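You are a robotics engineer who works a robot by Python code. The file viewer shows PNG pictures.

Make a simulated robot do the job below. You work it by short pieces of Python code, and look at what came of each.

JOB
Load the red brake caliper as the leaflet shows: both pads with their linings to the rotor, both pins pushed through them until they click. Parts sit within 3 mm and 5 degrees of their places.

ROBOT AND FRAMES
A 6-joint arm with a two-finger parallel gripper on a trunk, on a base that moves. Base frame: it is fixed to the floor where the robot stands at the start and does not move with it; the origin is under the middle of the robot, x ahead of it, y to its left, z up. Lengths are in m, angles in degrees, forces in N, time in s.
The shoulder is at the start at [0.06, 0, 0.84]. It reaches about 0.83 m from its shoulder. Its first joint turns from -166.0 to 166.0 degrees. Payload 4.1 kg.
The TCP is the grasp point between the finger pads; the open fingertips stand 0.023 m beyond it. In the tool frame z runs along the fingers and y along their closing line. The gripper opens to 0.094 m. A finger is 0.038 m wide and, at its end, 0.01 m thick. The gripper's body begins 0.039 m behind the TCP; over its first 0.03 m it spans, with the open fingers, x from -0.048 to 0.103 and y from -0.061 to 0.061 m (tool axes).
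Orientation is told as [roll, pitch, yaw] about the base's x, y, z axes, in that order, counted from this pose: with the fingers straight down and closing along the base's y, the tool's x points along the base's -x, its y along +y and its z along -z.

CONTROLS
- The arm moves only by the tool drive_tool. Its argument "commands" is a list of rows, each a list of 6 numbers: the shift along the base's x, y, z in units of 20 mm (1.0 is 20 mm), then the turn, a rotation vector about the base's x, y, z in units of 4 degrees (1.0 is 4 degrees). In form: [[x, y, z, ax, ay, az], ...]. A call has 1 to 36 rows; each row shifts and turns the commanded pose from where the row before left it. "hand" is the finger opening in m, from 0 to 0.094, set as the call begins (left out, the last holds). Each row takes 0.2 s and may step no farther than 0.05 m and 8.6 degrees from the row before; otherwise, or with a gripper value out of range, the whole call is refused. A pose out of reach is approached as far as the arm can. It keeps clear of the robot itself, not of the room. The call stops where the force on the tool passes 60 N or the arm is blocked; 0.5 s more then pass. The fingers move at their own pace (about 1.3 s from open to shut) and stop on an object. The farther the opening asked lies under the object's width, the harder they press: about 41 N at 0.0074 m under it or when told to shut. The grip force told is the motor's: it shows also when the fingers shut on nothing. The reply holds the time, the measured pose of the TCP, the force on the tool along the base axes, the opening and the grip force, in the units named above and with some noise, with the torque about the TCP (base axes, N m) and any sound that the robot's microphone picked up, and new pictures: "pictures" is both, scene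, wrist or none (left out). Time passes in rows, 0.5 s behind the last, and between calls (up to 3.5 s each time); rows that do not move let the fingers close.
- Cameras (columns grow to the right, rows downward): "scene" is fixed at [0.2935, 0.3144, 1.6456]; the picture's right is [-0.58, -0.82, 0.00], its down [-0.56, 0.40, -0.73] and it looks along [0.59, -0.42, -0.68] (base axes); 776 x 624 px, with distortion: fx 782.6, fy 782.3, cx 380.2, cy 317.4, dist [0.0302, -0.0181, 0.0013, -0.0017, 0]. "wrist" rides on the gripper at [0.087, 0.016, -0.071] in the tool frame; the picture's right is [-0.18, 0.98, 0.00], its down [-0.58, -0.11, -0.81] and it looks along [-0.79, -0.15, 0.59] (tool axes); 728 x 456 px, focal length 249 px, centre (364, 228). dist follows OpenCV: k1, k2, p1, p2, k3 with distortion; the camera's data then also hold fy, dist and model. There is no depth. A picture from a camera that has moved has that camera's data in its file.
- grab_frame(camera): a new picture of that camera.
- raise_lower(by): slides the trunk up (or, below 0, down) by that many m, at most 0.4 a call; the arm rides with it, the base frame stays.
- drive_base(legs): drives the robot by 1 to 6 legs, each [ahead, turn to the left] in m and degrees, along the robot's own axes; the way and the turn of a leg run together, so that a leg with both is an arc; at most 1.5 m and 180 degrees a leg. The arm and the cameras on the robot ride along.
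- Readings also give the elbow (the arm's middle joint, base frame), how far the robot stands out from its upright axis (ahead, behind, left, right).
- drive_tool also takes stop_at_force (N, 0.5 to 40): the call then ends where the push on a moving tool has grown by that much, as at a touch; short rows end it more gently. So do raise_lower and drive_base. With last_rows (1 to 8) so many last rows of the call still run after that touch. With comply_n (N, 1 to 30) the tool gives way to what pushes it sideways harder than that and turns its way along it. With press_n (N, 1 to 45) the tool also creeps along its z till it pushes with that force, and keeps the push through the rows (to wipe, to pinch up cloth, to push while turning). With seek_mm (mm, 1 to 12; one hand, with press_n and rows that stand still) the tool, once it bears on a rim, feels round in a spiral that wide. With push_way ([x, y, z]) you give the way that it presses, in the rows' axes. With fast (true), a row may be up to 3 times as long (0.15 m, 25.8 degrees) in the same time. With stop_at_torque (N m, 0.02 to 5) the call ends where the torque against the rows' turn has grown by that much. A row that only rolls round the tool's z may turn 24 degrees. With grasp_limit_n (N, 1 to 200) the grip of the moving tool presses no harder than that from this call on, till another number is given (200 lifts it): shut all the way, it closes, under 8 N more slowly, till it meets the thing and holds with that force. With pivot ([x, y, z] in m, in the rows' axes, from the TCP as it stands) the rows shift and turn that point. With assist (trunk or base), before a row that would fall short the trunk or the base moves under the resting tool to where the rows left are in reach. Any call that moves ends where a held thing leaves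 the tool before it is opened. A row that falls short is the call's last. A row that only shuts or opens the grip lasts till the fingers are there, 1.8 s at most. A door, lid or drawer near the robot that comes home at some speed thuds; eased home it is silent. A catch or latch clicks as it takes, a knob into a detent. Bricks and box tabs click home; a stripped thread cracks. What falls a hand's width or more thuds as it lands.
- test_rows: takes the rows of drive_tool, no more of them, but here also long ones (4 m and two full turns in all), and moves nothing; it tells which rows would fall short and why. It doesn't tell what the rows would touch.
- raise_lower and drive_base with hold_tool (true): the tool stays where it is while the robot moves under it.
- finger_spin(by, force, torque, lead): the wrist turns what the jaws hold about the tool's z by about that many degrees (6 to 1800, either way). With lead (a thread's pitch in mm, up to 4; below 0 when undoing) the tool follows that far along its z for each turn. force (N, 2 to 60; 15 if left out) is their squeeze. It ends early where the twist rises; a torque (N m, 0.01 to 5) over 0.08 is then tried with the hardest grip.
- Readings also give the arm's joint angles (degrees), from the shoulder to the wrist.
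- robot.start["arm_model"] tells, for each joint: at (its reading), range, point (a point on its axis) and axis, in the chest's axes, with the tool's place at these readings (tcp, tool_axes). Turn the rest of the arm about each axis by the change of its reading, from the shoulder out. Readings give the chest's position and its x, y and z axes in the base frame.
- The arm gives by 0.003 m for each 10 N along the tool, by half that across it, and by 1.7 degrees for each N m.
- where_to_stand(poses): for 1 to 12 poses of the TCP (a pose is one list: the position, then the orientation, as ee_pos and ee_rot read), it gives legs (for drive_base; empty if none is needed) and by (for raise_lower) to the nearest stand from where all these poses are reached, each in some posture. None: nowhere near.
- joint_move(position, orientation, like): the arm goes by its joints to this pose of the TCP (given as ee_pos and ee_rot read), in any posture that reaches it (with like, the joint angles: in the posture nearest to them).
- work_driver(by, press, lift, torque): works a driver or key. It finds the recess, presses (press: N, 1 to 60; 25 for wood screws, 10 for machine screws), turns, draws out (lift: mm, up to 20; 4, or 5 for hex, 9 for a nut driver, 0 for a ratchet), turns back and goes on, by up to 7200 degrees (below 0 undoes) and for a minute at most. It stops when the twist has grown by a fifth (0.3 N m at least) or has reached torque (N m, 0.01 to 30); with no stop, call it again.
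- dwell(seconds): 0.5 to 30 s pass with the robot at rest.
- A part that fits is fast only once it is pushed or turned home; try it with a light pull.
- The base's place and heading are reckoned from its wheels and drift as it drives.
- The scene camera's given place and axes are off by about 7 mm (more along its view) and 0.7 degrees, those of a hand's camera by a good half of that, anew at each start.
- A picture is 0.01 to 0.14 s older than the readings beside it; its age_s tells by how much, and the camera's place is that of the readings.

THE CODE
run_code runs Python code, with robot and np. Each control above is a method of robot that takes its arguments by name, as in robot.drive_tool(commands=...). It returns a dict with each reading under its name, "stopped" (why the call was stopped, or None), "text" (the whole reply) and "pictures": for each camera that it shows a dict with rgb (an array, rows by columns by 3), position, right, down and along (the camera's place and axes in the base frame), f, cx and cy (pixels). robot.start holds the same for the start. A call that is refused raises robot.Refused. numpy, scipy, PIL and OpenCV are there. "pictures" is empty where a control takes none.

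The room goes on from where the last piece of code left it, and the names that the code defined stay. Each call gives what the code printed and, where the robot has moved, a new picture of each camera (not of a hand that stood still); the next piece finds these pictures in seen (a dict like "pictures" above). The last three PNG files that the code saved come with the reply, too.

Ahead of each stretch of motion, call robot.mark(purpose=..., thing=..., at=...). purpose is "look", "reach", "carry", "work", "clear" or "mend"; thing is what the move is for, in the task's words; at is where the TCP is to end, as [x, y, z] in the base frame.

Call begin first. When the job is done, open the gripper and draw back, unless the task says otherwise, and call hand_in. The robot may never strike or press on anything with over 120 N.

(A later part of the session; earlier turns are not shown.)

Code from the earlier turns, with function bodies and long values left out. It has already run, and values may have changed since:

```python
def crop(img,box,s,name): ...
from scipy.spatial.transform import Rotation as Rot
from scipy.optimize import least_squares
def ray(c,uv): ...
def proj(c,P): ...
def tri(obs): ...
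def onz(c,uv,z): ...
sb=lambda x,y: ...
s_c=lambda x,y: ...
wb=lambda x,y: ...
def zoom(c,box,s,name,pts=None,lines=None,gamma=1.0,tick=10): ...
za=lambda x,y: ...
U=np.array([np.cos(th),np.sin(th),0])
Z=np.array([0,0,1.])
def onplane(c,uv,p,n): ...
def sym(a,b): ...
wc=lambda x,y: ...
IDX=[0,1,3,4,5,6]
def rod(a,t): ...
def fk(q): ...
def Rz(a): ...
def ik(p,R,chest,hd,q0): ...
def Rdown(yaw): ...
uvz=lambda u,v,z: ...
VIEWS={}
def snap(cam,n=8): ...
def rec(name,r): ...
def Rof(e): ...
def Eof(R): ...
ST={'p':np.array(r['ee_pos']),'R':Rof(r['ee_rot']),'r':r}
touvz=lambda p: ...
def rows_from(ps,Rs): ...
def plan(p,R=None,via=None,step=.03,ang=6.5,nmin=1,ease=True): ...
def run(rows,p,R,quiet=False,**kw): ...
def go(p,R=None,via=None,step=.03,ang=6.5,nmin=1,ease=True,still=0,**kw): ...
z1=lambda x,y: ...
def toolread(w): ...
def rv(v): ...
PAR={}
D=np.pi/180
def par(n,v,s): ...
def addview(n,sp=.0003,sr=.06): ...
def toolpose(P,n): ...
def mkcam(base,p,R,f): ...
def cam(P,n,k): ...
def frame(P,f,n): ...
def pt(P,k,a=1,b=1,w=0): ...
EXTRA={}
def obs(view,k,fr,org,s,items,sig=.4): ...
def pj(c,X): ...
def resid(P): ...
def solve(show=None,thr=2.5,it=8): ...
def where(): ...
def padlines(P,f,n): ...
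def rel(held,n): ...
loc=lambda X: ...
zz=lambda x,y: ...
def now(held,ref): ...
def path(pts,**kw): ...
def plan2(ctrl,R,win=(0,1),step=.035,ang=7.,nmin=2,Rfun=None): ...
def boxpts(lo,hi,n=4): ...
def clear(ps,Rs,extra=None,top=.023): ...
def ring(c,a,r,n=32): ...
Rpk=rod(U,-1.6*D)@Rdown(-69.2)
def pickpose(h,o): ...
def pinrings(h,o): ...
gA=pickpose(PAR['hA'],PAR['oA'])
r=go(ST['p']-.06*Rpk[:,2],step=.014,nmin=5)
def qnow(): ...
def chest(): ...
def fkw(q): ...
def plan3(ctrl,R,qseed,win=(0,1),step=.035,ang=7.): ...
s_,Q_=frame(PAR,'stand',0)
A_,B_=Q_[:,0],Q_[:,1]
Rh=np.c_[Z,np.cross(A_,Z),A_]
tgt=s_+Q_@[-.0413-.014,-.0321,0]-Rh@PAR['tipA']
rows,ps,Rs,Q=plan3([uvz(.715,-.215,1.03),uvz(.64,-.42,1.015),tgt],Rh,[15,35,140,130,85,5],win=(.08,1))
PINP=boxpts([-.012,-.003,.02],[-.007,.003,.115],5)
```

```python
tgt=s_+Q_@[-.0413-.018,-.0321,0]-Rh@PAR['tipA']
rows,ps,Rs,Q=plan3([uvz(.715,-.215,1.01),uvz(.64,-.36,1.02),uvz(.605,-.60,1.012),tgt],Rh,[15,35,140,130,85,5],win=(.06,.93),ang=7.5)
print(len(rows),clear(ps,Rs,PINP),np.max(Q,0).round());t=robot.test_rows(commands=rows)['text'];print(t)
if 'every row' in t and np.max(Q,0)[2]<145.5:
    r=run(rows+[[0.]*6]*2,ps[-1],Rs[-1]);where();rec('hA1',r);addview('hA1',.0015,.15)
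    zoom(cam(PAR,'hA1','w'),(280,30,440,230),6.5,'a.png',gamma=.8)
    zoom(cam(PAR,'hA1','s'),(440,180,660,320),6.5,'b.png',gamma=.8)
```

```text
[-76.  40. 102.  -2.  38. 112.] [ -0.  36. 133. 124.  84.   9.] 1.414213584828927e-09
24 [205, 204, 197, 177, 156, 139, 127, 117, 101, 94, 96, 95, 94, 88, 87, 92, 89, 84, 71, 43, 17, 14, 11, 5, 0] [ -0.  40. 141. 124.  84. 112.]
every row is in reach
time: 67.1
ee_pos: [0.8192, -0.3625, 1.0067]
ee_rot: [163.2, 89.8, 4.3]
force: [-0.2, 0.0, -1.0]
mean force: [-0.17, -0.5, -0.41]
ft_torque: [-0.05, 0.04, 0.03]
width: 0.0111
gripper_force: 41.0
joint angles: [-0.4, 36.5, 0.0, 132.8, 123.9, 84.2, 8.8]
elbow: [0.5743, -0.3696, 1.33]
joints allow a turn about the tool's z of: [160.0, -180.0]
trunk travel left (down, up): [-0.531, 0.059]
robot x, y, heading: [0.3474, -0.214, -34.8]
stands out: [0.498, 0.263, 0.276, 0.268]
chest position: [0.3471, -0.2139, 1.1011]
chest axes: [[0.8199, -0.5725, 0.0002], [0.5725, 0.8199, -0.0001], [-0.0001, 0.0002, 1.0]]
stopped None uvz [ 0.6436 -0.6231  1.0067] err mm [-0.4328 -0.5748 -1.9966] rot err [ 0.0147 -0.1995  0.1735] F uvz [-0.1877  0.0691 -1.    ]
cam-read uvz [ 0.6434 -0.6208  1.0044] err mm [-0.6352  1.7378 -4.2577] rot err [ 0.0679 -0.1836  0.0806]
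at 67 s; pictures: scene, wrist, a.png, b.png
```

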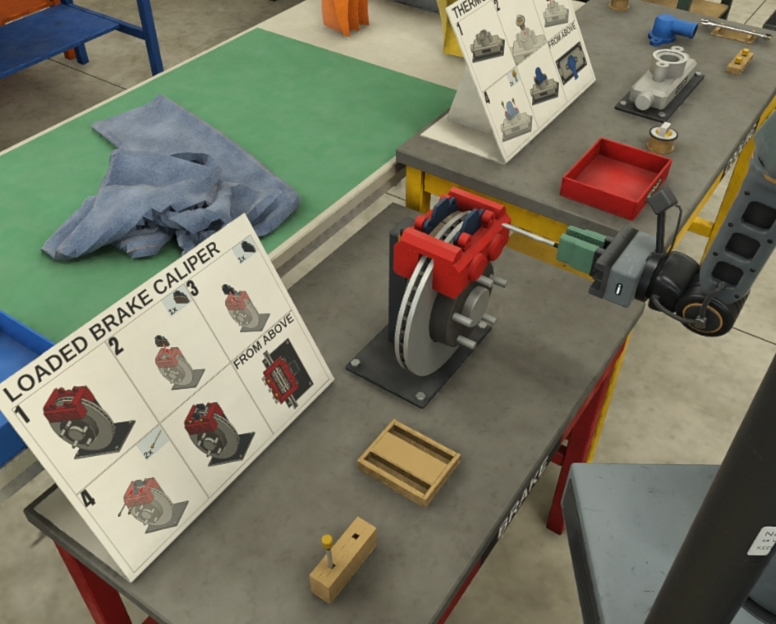

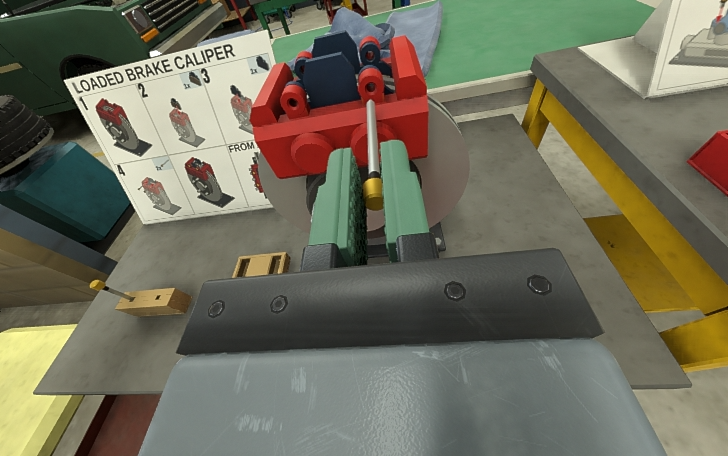

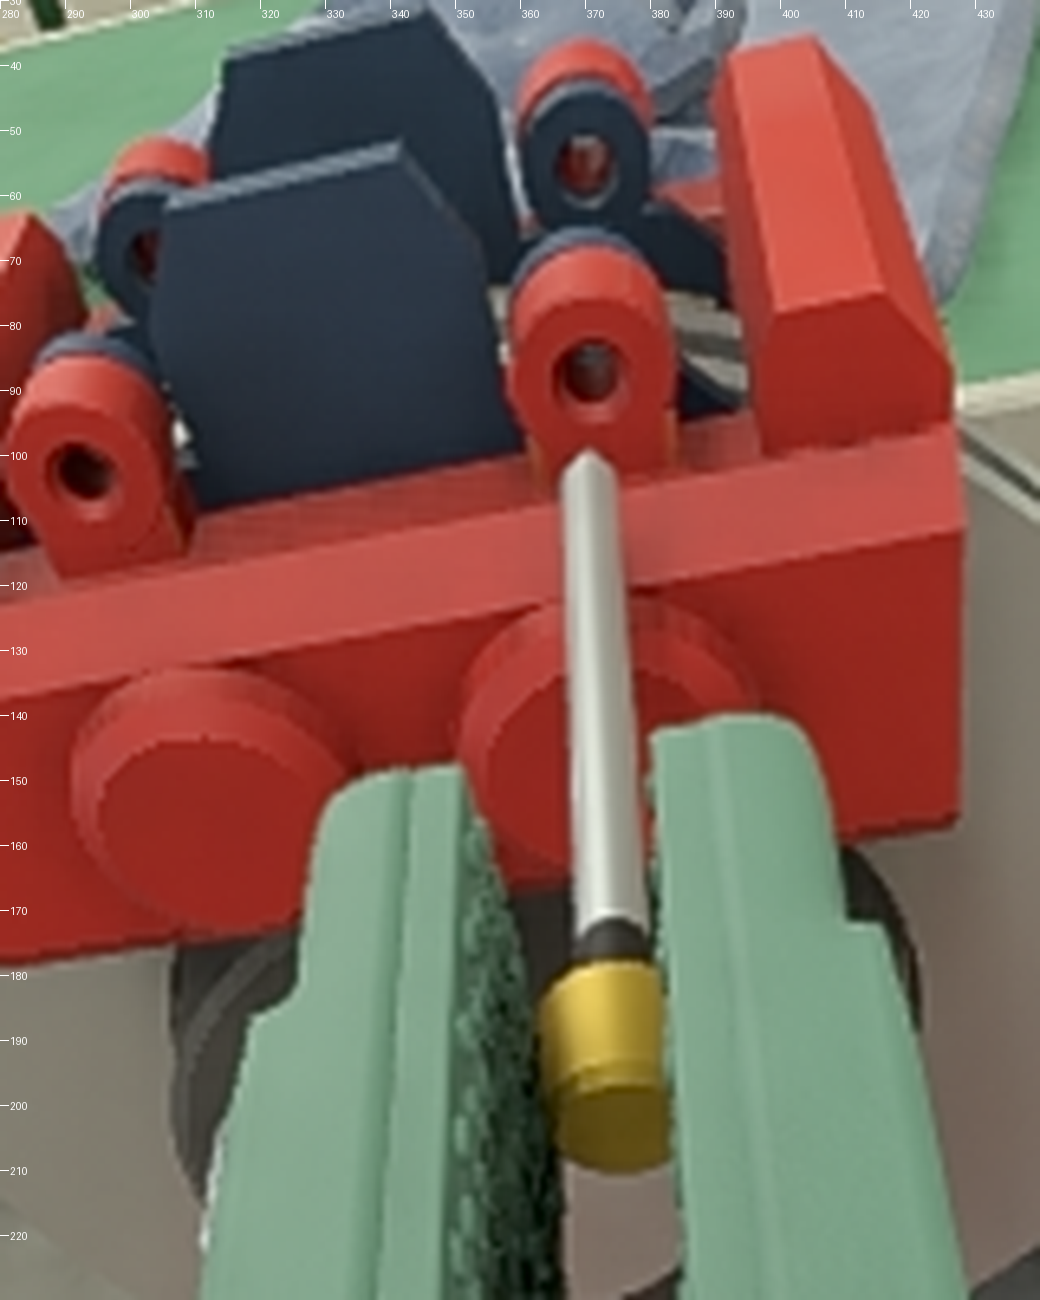

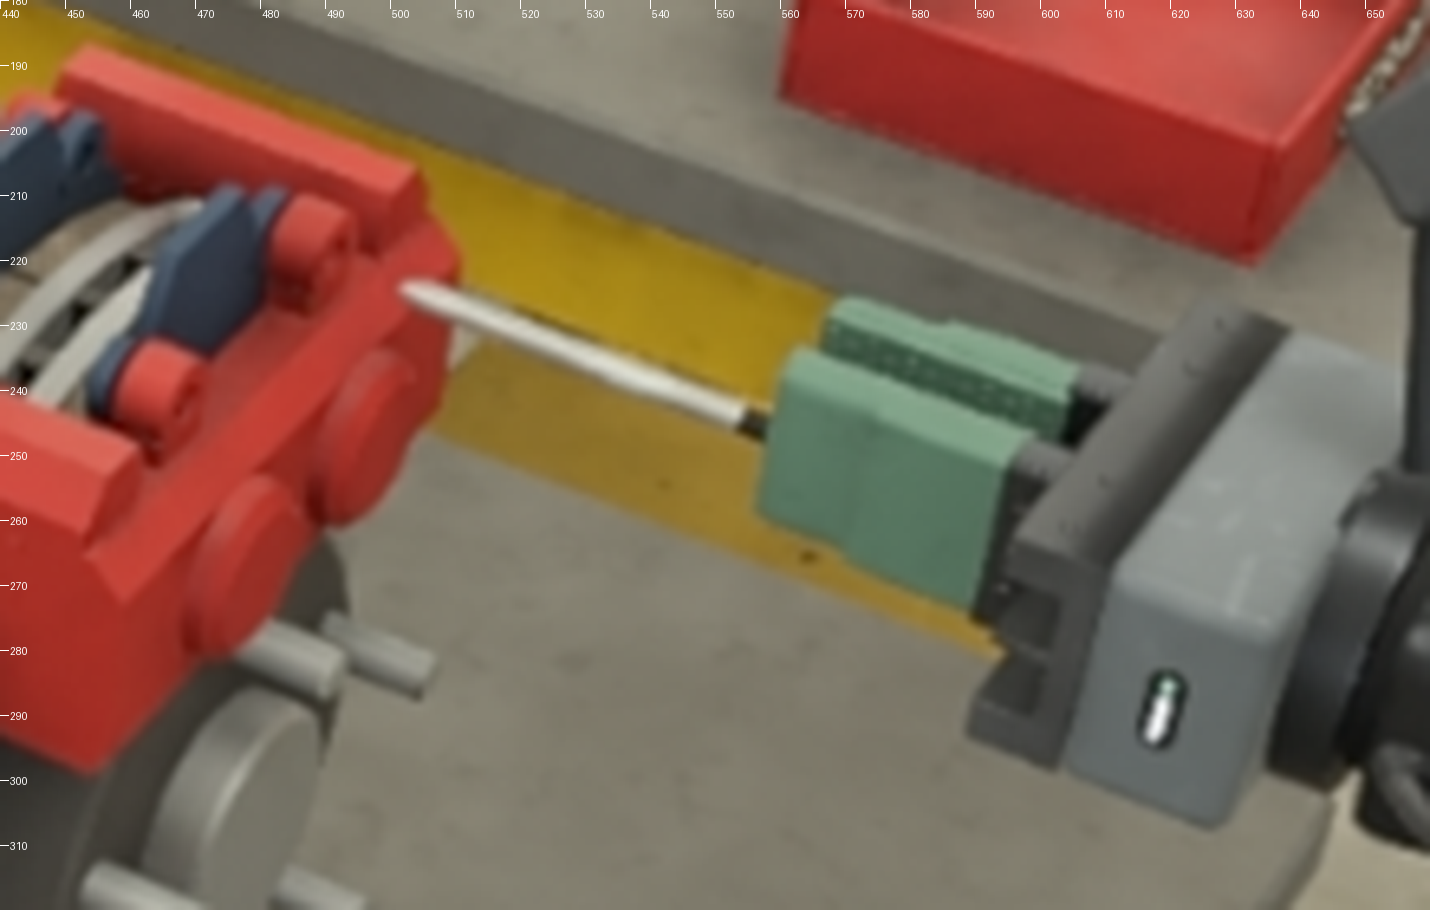

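```python
par('pinA',[-.0095,0,.0133,0,0],np.array([.001,.0003,.001,.03,.01]));par('pinL',[.021,.1],.005)
def pinpt(P,n,d):
    x=P[n];a=np.array([x[3],x[4],1.]);return x[:3]+d*a/np.linalg.norm(a)
EXTRA['pin']=lambda P,n,i:pinpt(P,n,[0,*P['pinL']][i])
obs('hA1','w','tool',(280,30),6.5,[(('pin','pinA',0),(620,1131)),(('pin','pinA',1),(611,940)),(('pin','pinA',2),(588,455))])
obs('hA1','s','tool',(440,180),6.5,[(('pin','pinA',2),(400,288)),(('pin','pinA',1),(745,420))])
obs('hA1','w','stand',(280,30),6.5,[(('holeO',-1,-1),(591,373)),(('holeO',-1,1),(85,481)),(('bri',-1,-1),(774,312)),(('bro',-1,-1),(884,291)),(('bri',1,-1),(727,52)),(('bro',1,-1),(815,32)),(('top',-1,-1),(953,425)),(('edge',-1,-1),(967,527)),(('low',-1,-1),(960,826)),(('bri',1,1),(31,212))])
obs('hA1','w','padI',(280,30),6.5,[(('phc',-1,1),(584,167))])
obs('hA1','w','padO',(280,30),6.5,[(('tab',1,-1),(402,155)),(('tab',1,1),(399,139)),(('tab',-1,-1),(165,212))])
obs('hA1','s','tool',(440,180),6.5,[(('screw',1,-1),(1062,526)),(('screw',2,-1),(1104,481)),(('screw',2,1),(1190,367)),(('screw',1,1),(1220,324)),(('rail',1,-1),(1008,545)),(('rail',1,1),(1207,296)),(('rail',-1,-1),(965,735))],.6)
solve(['wc','pinA','pinL','v_hA1','stand','holeO'],it=5)
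def pinrel(n,v):
    p,R=toolpose(PAR,v);s,Q=frame(PAR,'stand',0);h,t=[Q.T@(p+R@pt(PAR,'pin',n,i)-s)*1000 for i in(0,2)]
    print('head',h,'tip',t,'tcp',Q.T@(p-s)*1000);return h,t
h,t=pinrel('pinA','hA1');rel('padI','hA1');rel('padO','hA1')
print(touvz(toolpose(PAR,'hA1')[0]),touvz(ST['p']))
```

```text
rms 0.7760944493443436
  out ('in2', 'w', 'stand', ('bro', -1, 1)) [-1.9 -0.4]
  out ('in3', 'w', 'padI', ('tab', -1, -1)) [-1.1  0.6]
  out ('in3', 'w', 'padI', ('tab', -1, 1)) [-1.   0.3]
  out ('hA1', 'w', 'stand', ('low', -1, -1)) [ 0.1 -2. ]
wc [-0.004  -0.0054  0.0002 -0.0054  0.0004  0.0037] +- [0.0003 0.0001 0.0005 0.0008 0.0012 0.0013]
pinA [-0.0083 -0.0001  0.0125  0.009  -0.0024] +- [0.0005 0.0002 0.0006 0.0065 0.0032]
pinL [0.0209 0.1004] +- [0.0004 0.0008]
v_hA1 [ 0.001  -0.0005  0.0013  0.0002  0.0007  0.0008] +- [0.0006 0.0005 0.0006 0.0018 0.0018 0.0019]
stand [ 0.9666 -0.2709  0.9996  0.3642] +- [0.0003 0.0003 0.0005 0.0015]
holeO [0.0405] +- [0.0003]
head [-157.2619  -31.5051   -2.0887] tip [-56.8456 -30.9372  -0.898 ] tcp [-169.7984  -31.6302    6.2154]
held in stand [23.7328 -0.3135  0.0104] [-0.1379 -0.1805 90.1676] bottom [ 23.8767  -0.1241 -59.9892]
held in stand [-24.2594   0.4813  -0.1841] [  0.4214  -0.2703 -90.508 ] bottom [-23.8206   0.1944 -60.1818]
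[ 0.6442 -0.6216  1.0058] [ 0.6441 -0.6225  1.0087]
at 67 s; pictures: none, as the robot has not moved
```

```python
def aim(n,v,side,a,gain=.8):
    p,R=toolpose(PAR,v);s,Q=frame(PAR,'stand',0);h,t=[pt(PAR,'pin',n,i) for i in(0,2)]
    d=R@(t-h);d/=np.linalg.norm(d);dR=rv(gain*np.cross(d,Q[:,0]))
    pd=s+Q@[a,side*PAR['hs'][0],0]-dR@R@t
    return ST['p']+pd-p,dR@ST['R']
s_,Q_=frame(PAR,'stand',0);A_,B_=Q_[:,0],Q_[:,1]
p,R=aim('pinA','hA1',-1,-.044)
r=go(p,R,step=.005,nmin=4,still=1,stop_at_force=5,quiet=True);where();rec('hA2',r);addview('hA2',.0015,.15)
zoom(cam(PAR,'hA2','w'),(270,30,450,150),8,'a.png',gamma=.8)
zoom(cam(PAR,'hA2','s'),(440,180,660,320),6.5,'b.png',gamma=.8)
```

```text
stopped None uvz [ 0.6575 -0.6235  1.0103] err mm [ 0.4591 -0.5682 -0.3657] rot err [-0.0131 -0.0524  0.0329] F uvz [ 0.3603  0.4002 -0.8   ]
cam-read uvz [ 0.6564 -0.6227  1.0078] err mm [-0.5584  0.2262 -2.8311] rot err [ 0.0977 -0.0259  0.0919]
at 69 s; pictures: scene, wrist, a.png, b.png
```

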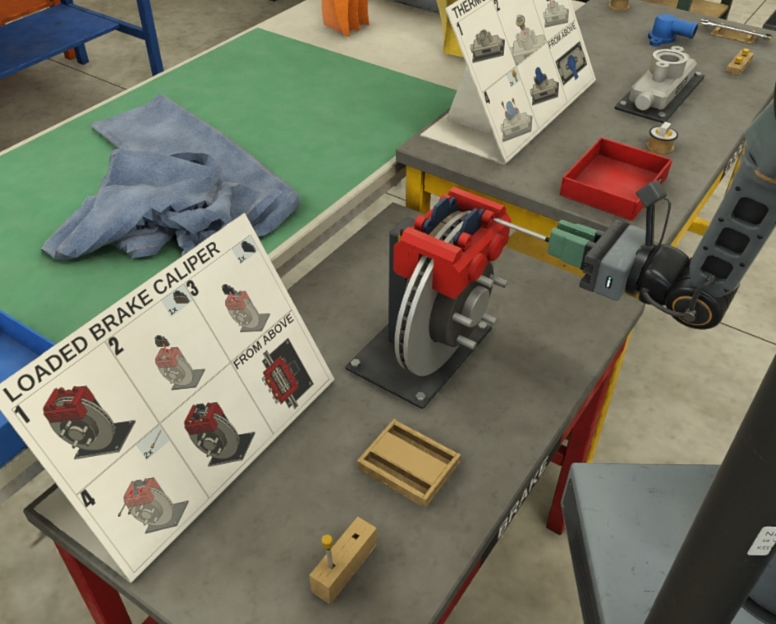

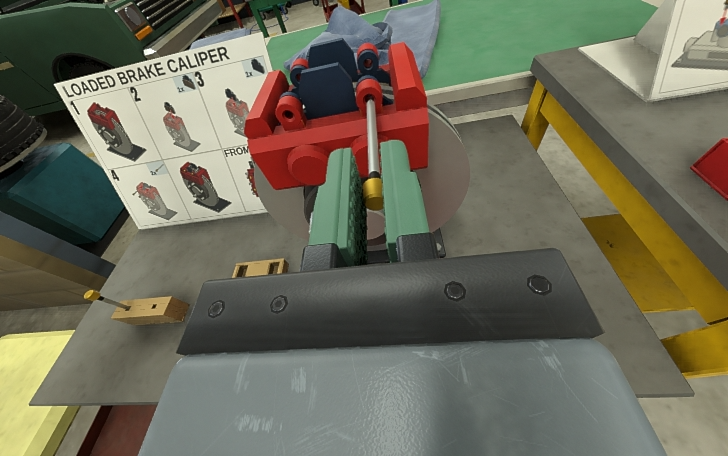

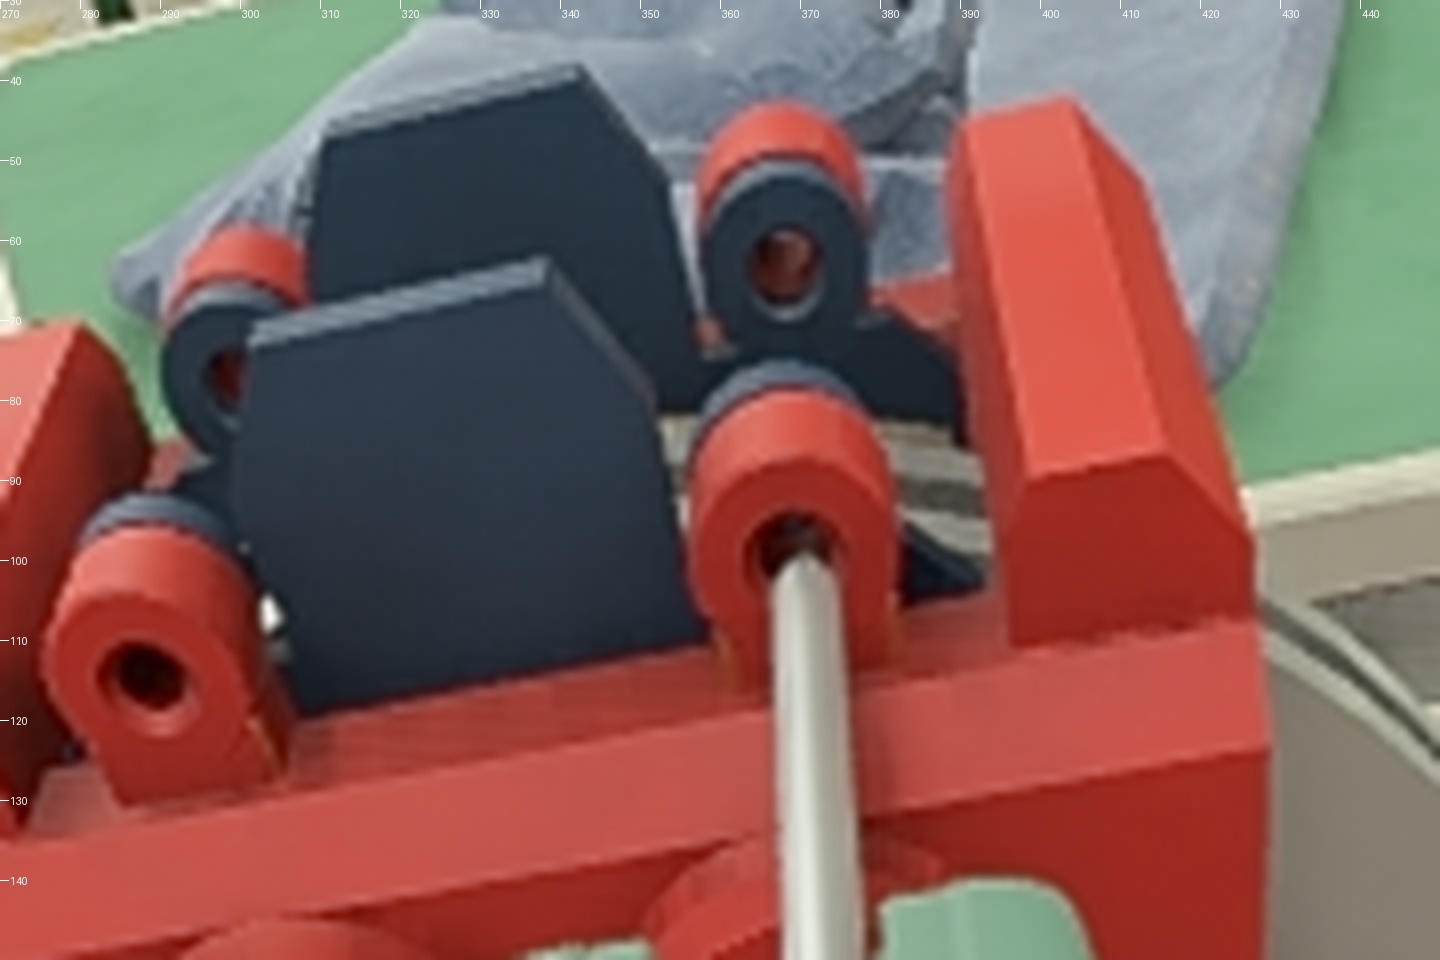

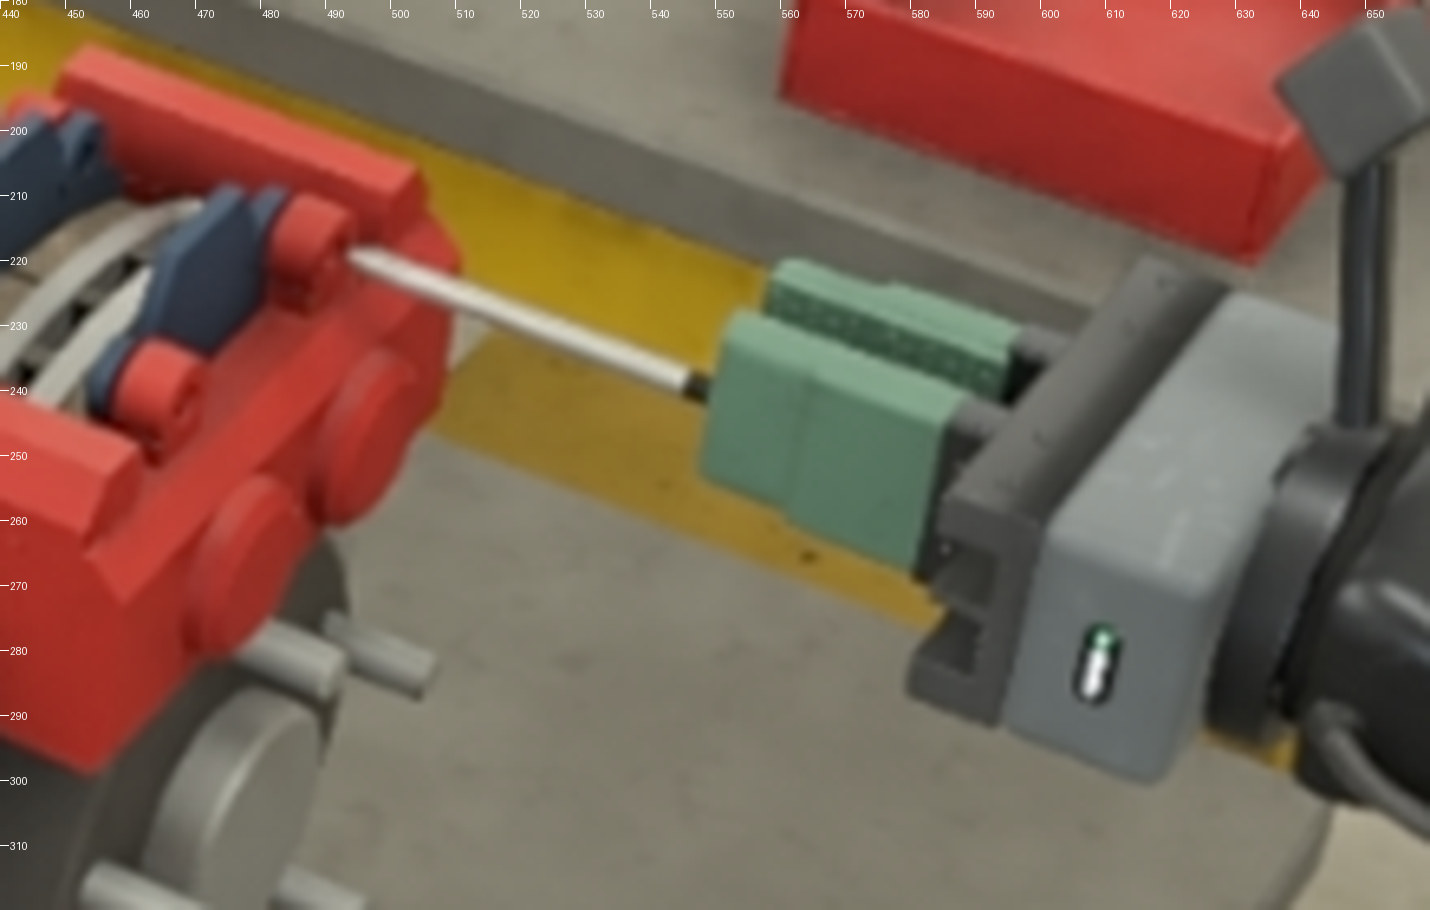

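```python
obs('hA2','w','tool',(270,30),8,[(('pin','pinA',2),(802,556))])
obs('hA2','s','tool',(440,180),6.5,[(('pin','pinA',2),(346,254)),(('pin','pinA',1),(686,383))])
obs('hA2','w','stand',(270,30),8,[(('holeO',-1,-1),(795,558)),(('holeO',-1,1),(149,688)),(('bri',-1,-1),(1029,479)),(('bro',-1,-1),(1166,450)),(('bri',1,-1),(962,120)),(('bro',1,-1),(1072,93)),(('top',-1,-1),(1256,617)),(('edge',-1,-1),(1272,745)),(('bri',1,1),(80,322))])
obs('hA2','w','padI',(270,30),8,[(('phc',-1,1),(786,268))])
obs('hA2','w','padO',(270,30),8,[(('tab',1,-1),(551,277)),(('tab',1,1),(547,255)),(('tab',-1,-1),(248,349))])
obs('hA2','s','tool',(440,180),6.5,[(('screw',1,-1),(1001,481)),(('screw',2,-1),(1041,437)),(('screw',2,1),(1131,325)),(('screw',1,1),(1163,282)),(('rail',1,-1),(944,501)),(('rail',1,1),(1147,255)),(('rail',-1,-1),(905,692))],.6)
solve(['pinA','pinL','v_hA2'],it=4)
h,t=pinrel('pinA','hA2')
```

```text
rms 0.7695072330591266
  out ('in2', 'w', 'stand', ('bro', -1, 1)) [-1.7 -0.4]
  out ('hA1', 'w', 'stand', ('low', -1, -1)) [ 0.1 -1.8]
pinA [-0.0084 -0.0001  0.0127  0.0094 -0.003 ] +- [0.0004 0.0001 0.0005 0.0051 0.0026]
pinL [0.0208 0.1007] +- [0.0004 0.0006]
v_hA2 [ 0.0013  0.0005  0.001   0.0001  0.001  -0.0006] +- [0.0005 0.0004 0.0005 0.0018 0.0017 0.0018]
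head [-143.4948  -32.7882    0.9765] tip [-42.7925 -32.696    0.9803] tcp [-156.1041  -32.8646    9.4892]
at 69 s; pictures: none, as the robot has not moved
```

```python
p0=ST['p']+.0005*B_-.0008*Z
robot.mark(purpose='work',thing='first pin',at=list(p0+.091*A_))
r=path([p0+.0005*A_]+[p0+d*A_ for d in np.linspace(.003,.078,20)],stop_at_force=6)
where();rec('hA3',r);addview('hA3',.0015,.15)
zoom(cam(PAR,'hA3','w'),(230,60,480,240),5.5,'a.png',gamma=.8)
zoom(cam(PAR,'hA3','s'),(420,170,620,300),7,'b.png',gamma=.8)
```

```text
time: 71.8
ee_pos: [0.873, -0.3426, 1.0085]
ee_rot: [9.5, 89.6, -149.9]
force: [2.9, 1.3, 0.3]
ft_torque: [0.05, -0.03, 0.06]
width: 0.0111
gripper_force: 41.0
joint angles: [-8.2, 38.2, 0.0, 126.1, 131.3, 79.0, 11.7]
elbow: [0.5945, -0.3467, 1.323]
joints allow a turn about the tool's z of: [160.0, -180.0]
trunk travel left (down, up): [-0.531, 0.059]
robot x, y, heading: [0.3475, -0.214, -34.8]
stands out: [0.531, 0.263, 0.277, 0.268]
chest position: [0.3476, -0.2139, 1.1011]
chest axes: [[0.82, -0.5723, -0.0001], [0.5723, 0.82, -0.0004], [0.0003, 0.0002, 1.0]]
stopped in row 14: the force on the tool changed by as much as was asked; the commanded pose now lies on the row's line, as far along as the tool got
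stopped stopped in row 14: the force on the tool changed by as much as was asked; the commanded pose now lies on the row's line, as far along as the tool got uvz [ 0.701  -0.623   1.0085] err mm [-33.981   -1.4826  -1.3657] rot err [-0.0087 -0.1624 -0.067 ] F uvz [3.1705 0.2187 0.3   ]
cam-read uvz [ 0.6995 -0.6217  1.0073] err mm [-1.5097  1.2316 -1.1537] rot err [ 0.1242 -0.2133  0.0916]
at 72 s; pictures: scene, wrist, a.png, b.png
```

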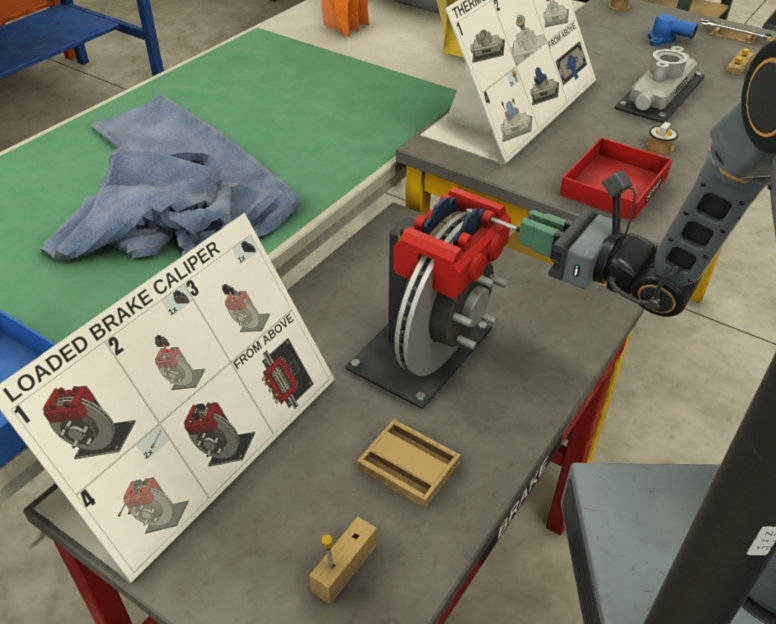

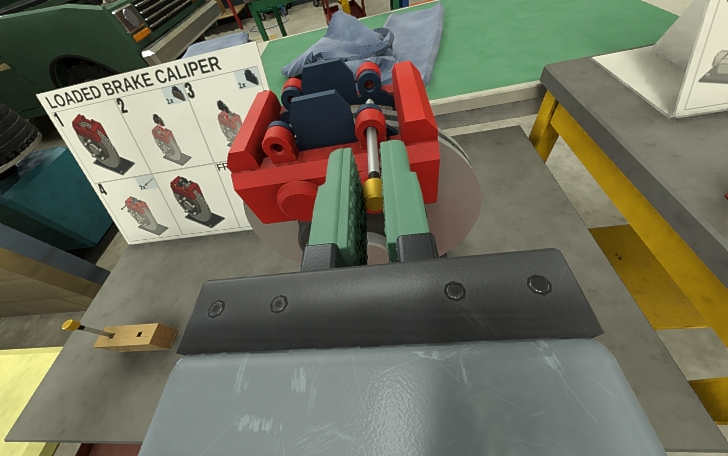

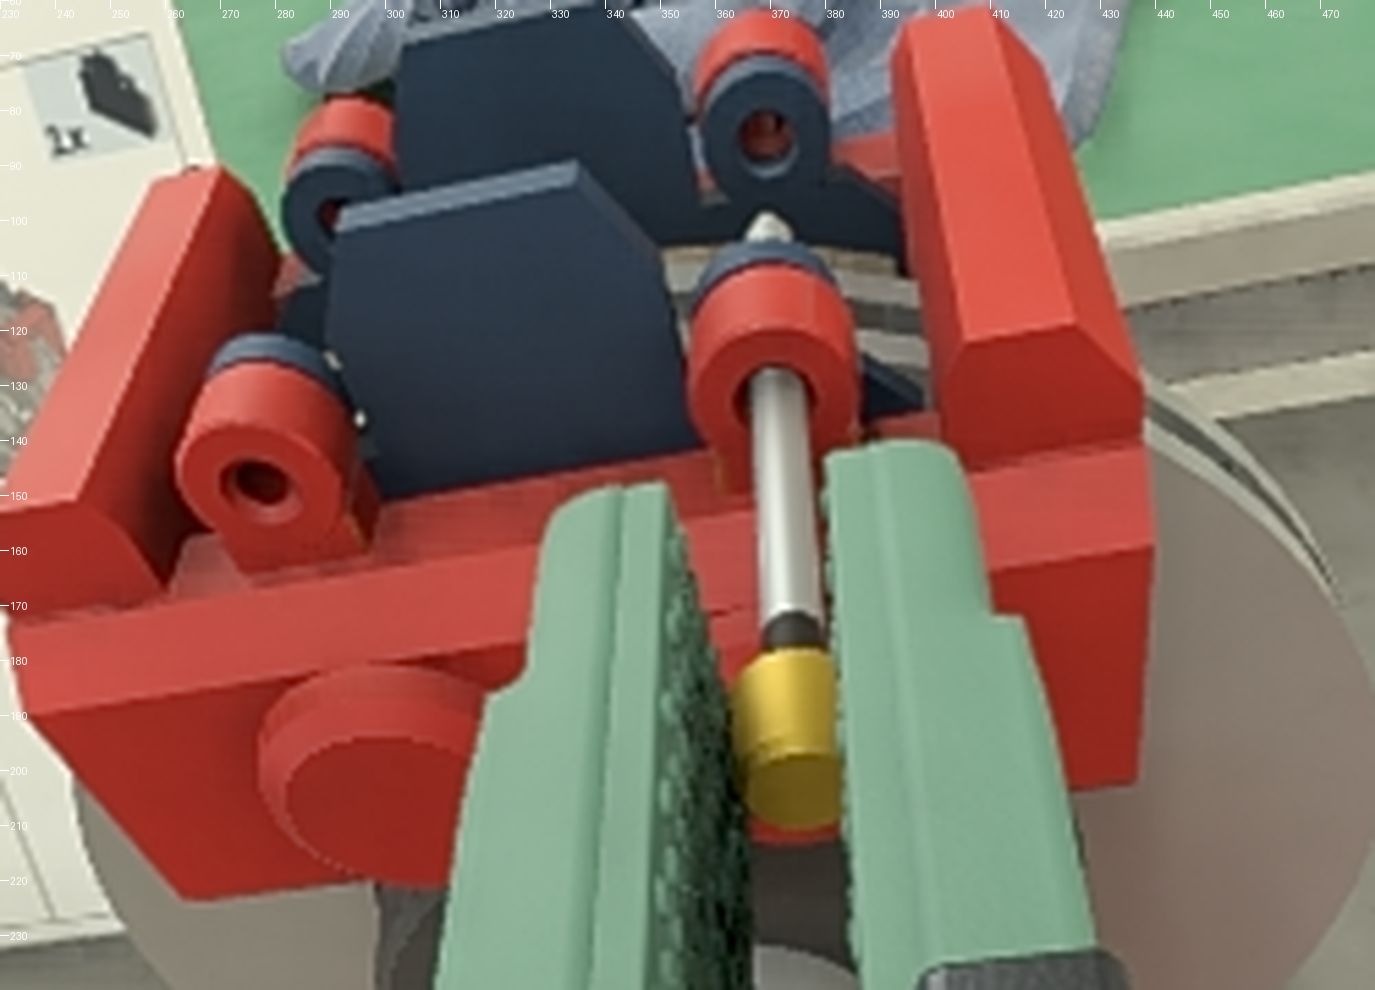

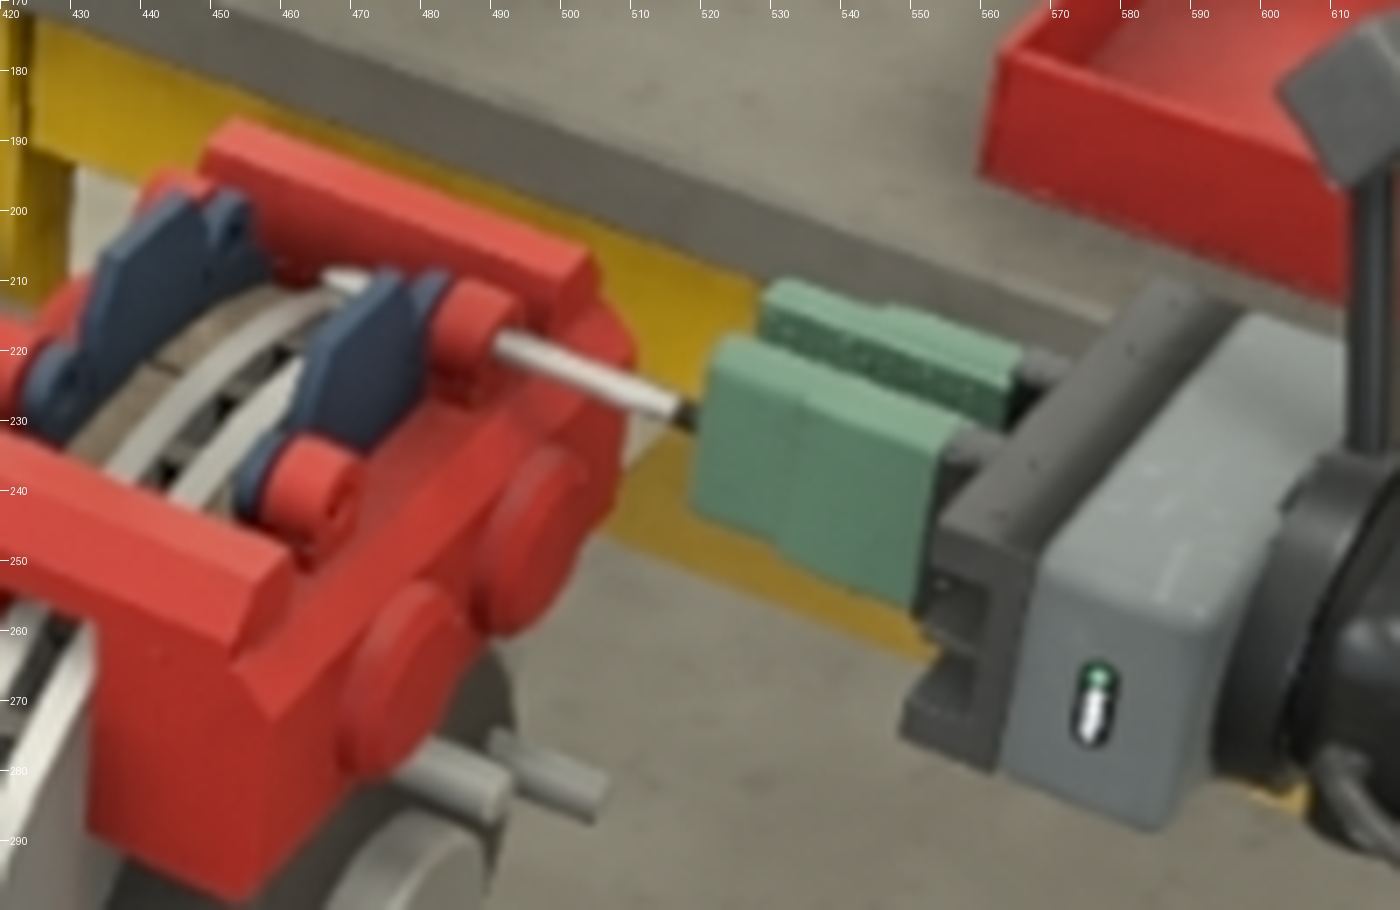

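```python
par('pinA3',PAR['pinA'].copy(),np.array([.0003,.0002,.0003,.01,.005]))
obs('hA3','w','tool',(230,60),5.5,[(('pin','pinA3',2),(766,214)),(('pin','pinA3',1),(791,632)),(('pin','pinA3',0),(799,792))])
obs('hA3','s','tool',(420,170),7,[(('pin','pinA3',2),(320,275)),(('pin','pinA3',1),(678,411))])
obs('hA3','w','stand',(230,60),5.5,[(('holeO',-1,-1),(776,401)),(('holeO',-1,1),(262,489)),(('bri',-1,-1),(964,343)),(('bro',-1,-1),(1076,321)),(('bri',1,-1),(907,21)),(('bro',1,-1),(990,3)),(('top',-1,-1),(1143,440)),(('edge',-1,-1),(1157,543)),(('bri',1,1),(222,166)),(('bri',-1,1),(76,500)),(('edge',-1,1),(32,716))])
obs('hA3','w','padI',(230,60),5.5,[(('phc',-1,1),(767,139))])
solve(['pinA3','pinL','v_hA3'],it=4)
h,t=pinrel('pinA3','hA3');rel('padI','hA1')
```

```text
rms 0.768069999971744
  out ('in2', 'w', 'stand', ('bro', -1, 1)) [-1.7 -0.4]
  out ('hA1', 'w', 'stand', ('low', -1, -1)) [ 0.  -1.9]
  out ('hA3', 'w', 'stand', ('edge', -1, 1)) [-1.   0.3]
pinA3 [-0.0084 -0.0001  0.0127  0.0143 -0.0077] +- [0.0002 0.0001 0.0003 0.004  0.0027]
pinL [0.0209 0.1012] +- [0.0003 0.0005]
v_hA3 [ 0.0011  0.0002  0.0002 -0.0001  0.0019  0.0011] +- [0.0004 0.0004 0.0005 0.0018 0.0018 0.0018]
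head [-100.5347  -32.5336   -0.297 ] tip [  0.6806 -31.7595   0.4364] tcp [-113.2074  -32.6933    8.2253]
held in stand [23.7512 -0.3114  0.2097] [-0.1698 -0.1518 90.18  ] bottom [ 23.9285  -0.1518 -59.7898]
at 72 s; pictures: none, as the robot has not moved
```

```python
ST['p']=p0+.0435*A_
p0=ST['p']+.0004*B_+.0003*Z
r=path([p0+.0007*A_]+[p0+d*A_ for d in np.linspace(.003,.050,17)],stop_at_force=13)
where();rec('hA4',r)
zoom(VIEWS['hA4']['w'],(230,70,480,270),5.5,'a.png',gamma=.8)
zoom(VIEWS['hA4']['s'],(400,170,600,300),7,'b.png',gamma=.8)
```

```text
time: 73.9
ee_pos: [0.8789, -0.339, 1.0094]
ee_rot: [-15.1, 89.2, -174.2]
force: [1.2, 1.1, 0.2]
ft_torque: [0.0, 0.01, 0.06]
width: 0.0111
gripper_force: 40.9
joint angles: [-8.8, 38.2, 0.0, 125.0, 131.5, 77.9, 12.7]
elbow: [0.5972, -0.3453, 1.324]
joints allow a turn about the tool's z of: [160.0, -180.0]
trunk travel left (down, up): [-0.531, 0.059]
robot x, y, heading: [0.3475, -0.2141, -34.8]
stands out: [0.535, 0.263, 0.277, 0.268]
chest position: [0.3475, -0.2139, 1.1011]
chest axes: [[0.8203, -0.5719, 0.0], [0.5719, 0.8203, -0.0003], [0.0002, 0.0003, 1.0]]
stopped in row 8: the force on the tool changed by as much as was asked; the commanded pose now lies on the row's line, as far along as the tool got
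stopped stopped in row 8: the force on the tool changed by as much as was asked; the commanded pose now lies on the row's line, as far along as the tool got uvz [ 0.7078 -0.6216  1.0094] err mm [-42.6952  -0.7216  -0.7657] rot err [0.1142 0.2882 0.2317] F uvz [1.506 0.618 0.2  ]
cam-read uvz [ 0.707  -0.6215  1.0073] err mm [-0.8035  0.0895 -2.1132] rot err [0.1615 0.2605 0.3999]
at 74 s; pictures: scene, wrist, a.png, b.png
```

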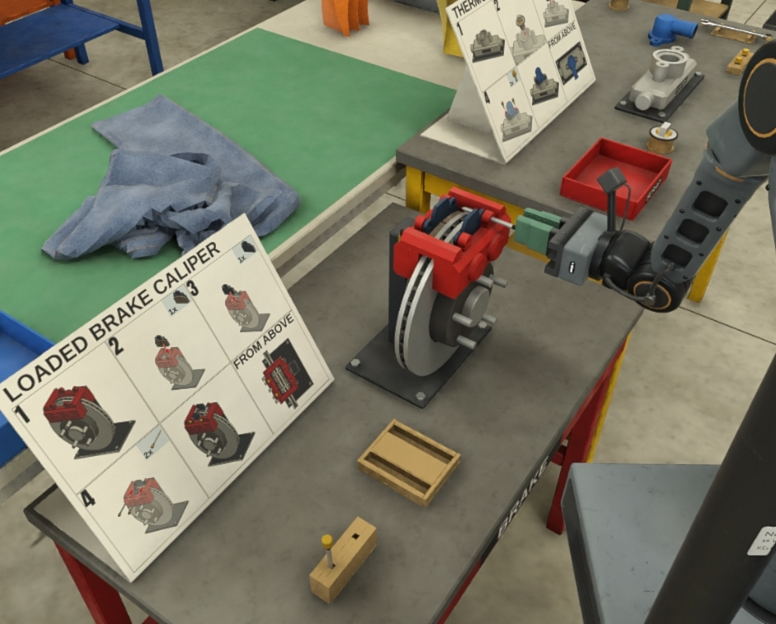

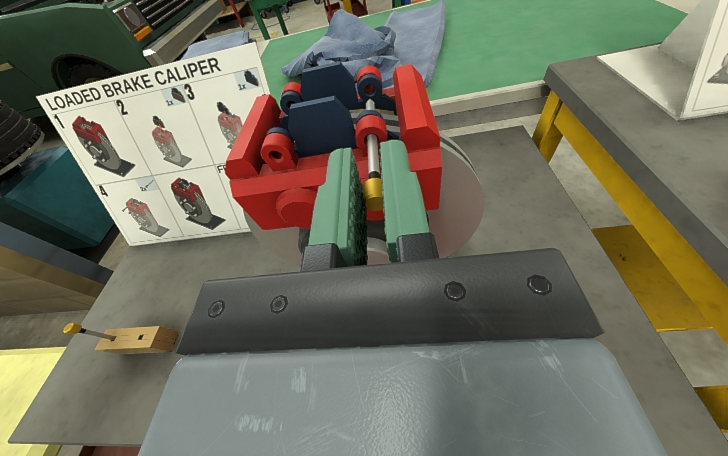

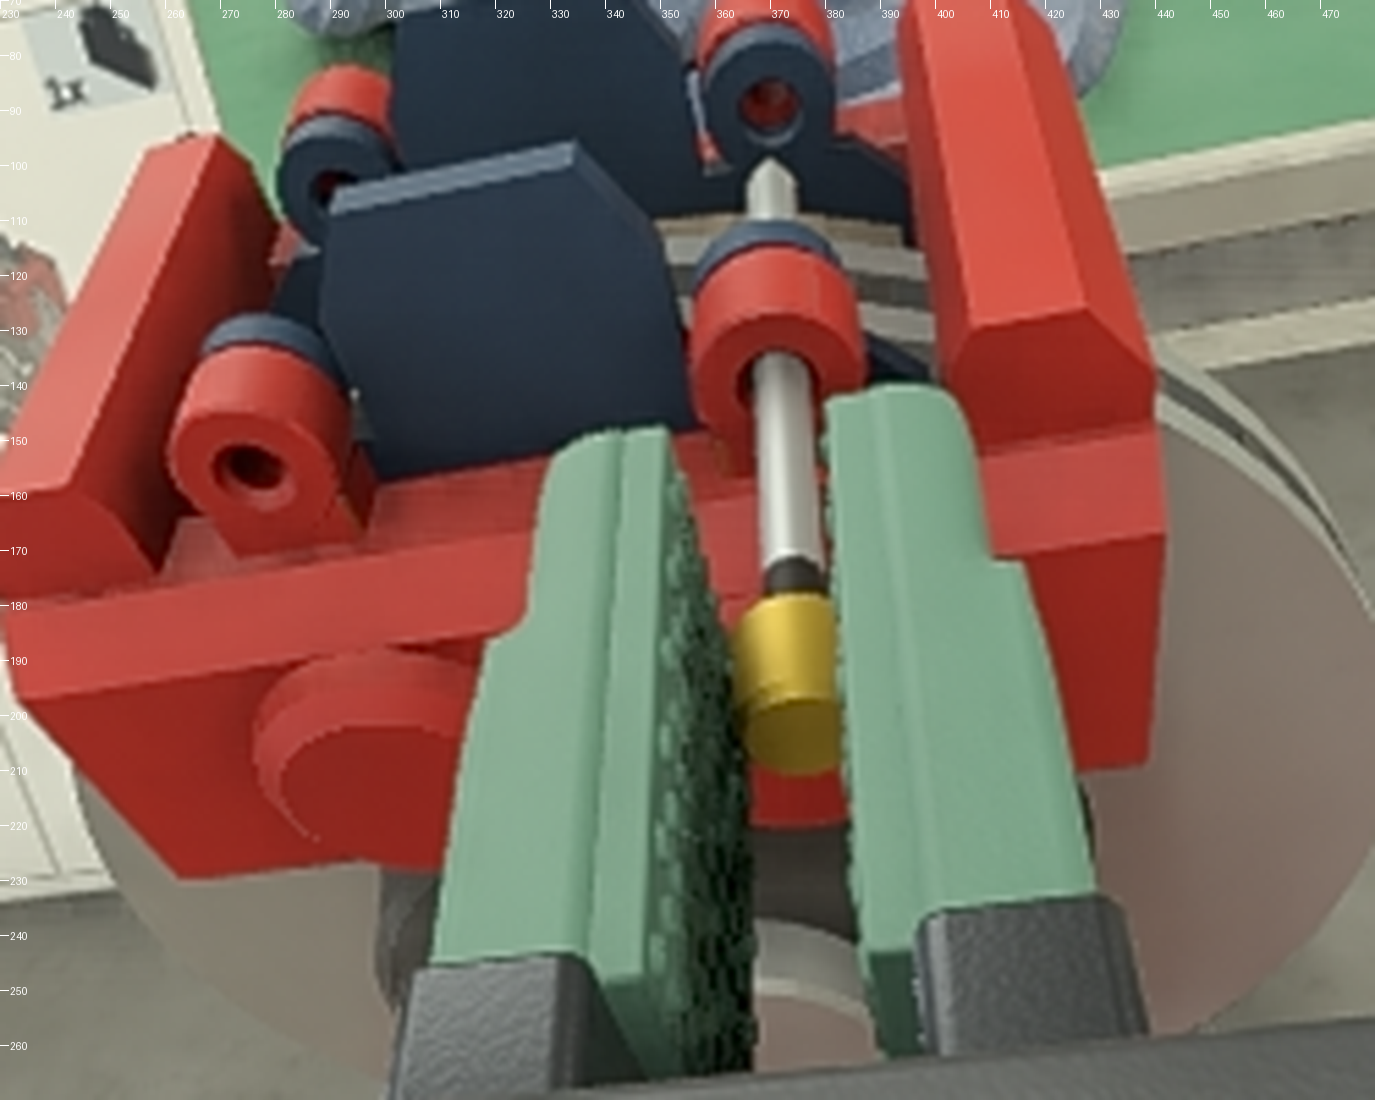

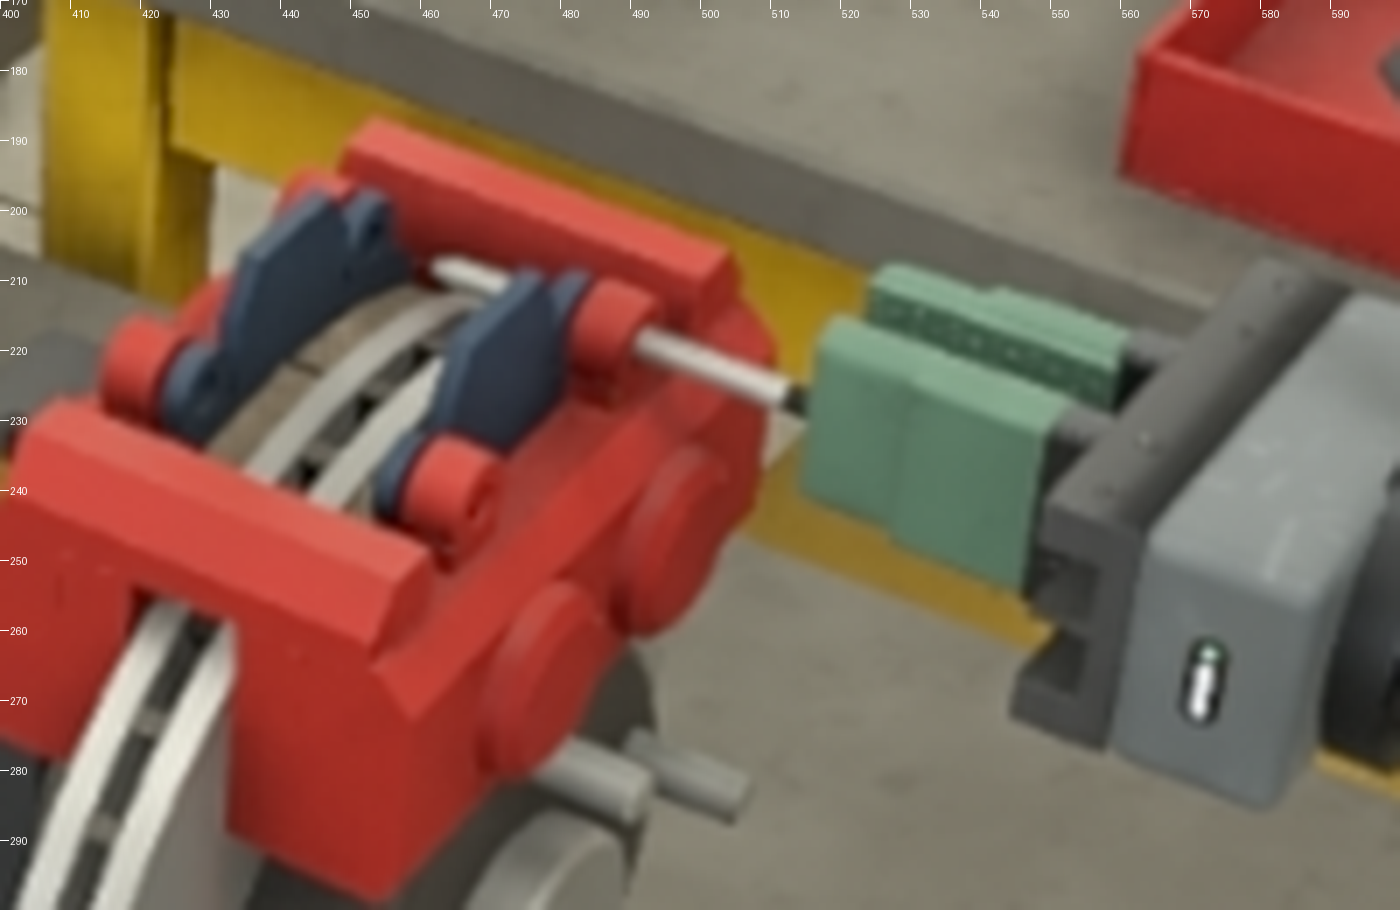

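```python
ST['p']=p0+.0075*A_
p0=ST['p'].copy()
r=path([p0+d*A_ for d in (.002,.004,.006,.006,.006,.006)])
where();rec('hA5',r)
zoom(VIEWS['hA5']['w'],(230,70,480,270),5.5,'a.png',gamma=.8)
```

```text
time: 75.1
ee_pos: [0.8812, -0.3406, 1.0086]
ee_rot: [14.0, 89.3, -145.3]
force: [-8.9, -1.8, 0.7]
mean force: [-9.15, -1.75, -0.21]
ft_torque: [0.0, 0.1, 0.15]
width: 0.0111
gripper_force: 40.8
joint angles: [-9.4, 38.5, 0.0, 124.7, 132.3, 77.8, 12.2]
elbow: [0.5958, -0.3447, 1.3216]
joints allow a turn about the tool's z of: [160.0, -180.0]
trunk travel left (down, up): [-0.531, 0.059]
robot x, y, heading: [0.3474, -0.214, -34.8]
stands out: [0.535, 0.263, 0.275, 0.268]
chest position: [0.3463, -0.2146, 1.1004]
chest axes: [[0.8197, -0.5728, 0.0006], [0.5728, 0.8197, 0.0006], [-0.0009, -0.0001, 1.0]]
stopped None uvz [ 0.7094 -0.6239  1.0086] err mm [-4.5916 -2.5927 -1.5657] rot err [-0.2058  0.0674  0.0335] F uvz [-8.9741  1.3839  0.7   ]
cam-read uvz [ 0.7089 -0.6209  1.0076] err mm [-5.0606  0.4807 -2.5483] rot err [-0.1317  0.0302  0.0726]
at 75 s; pictures: scene, wrist, a.png
```

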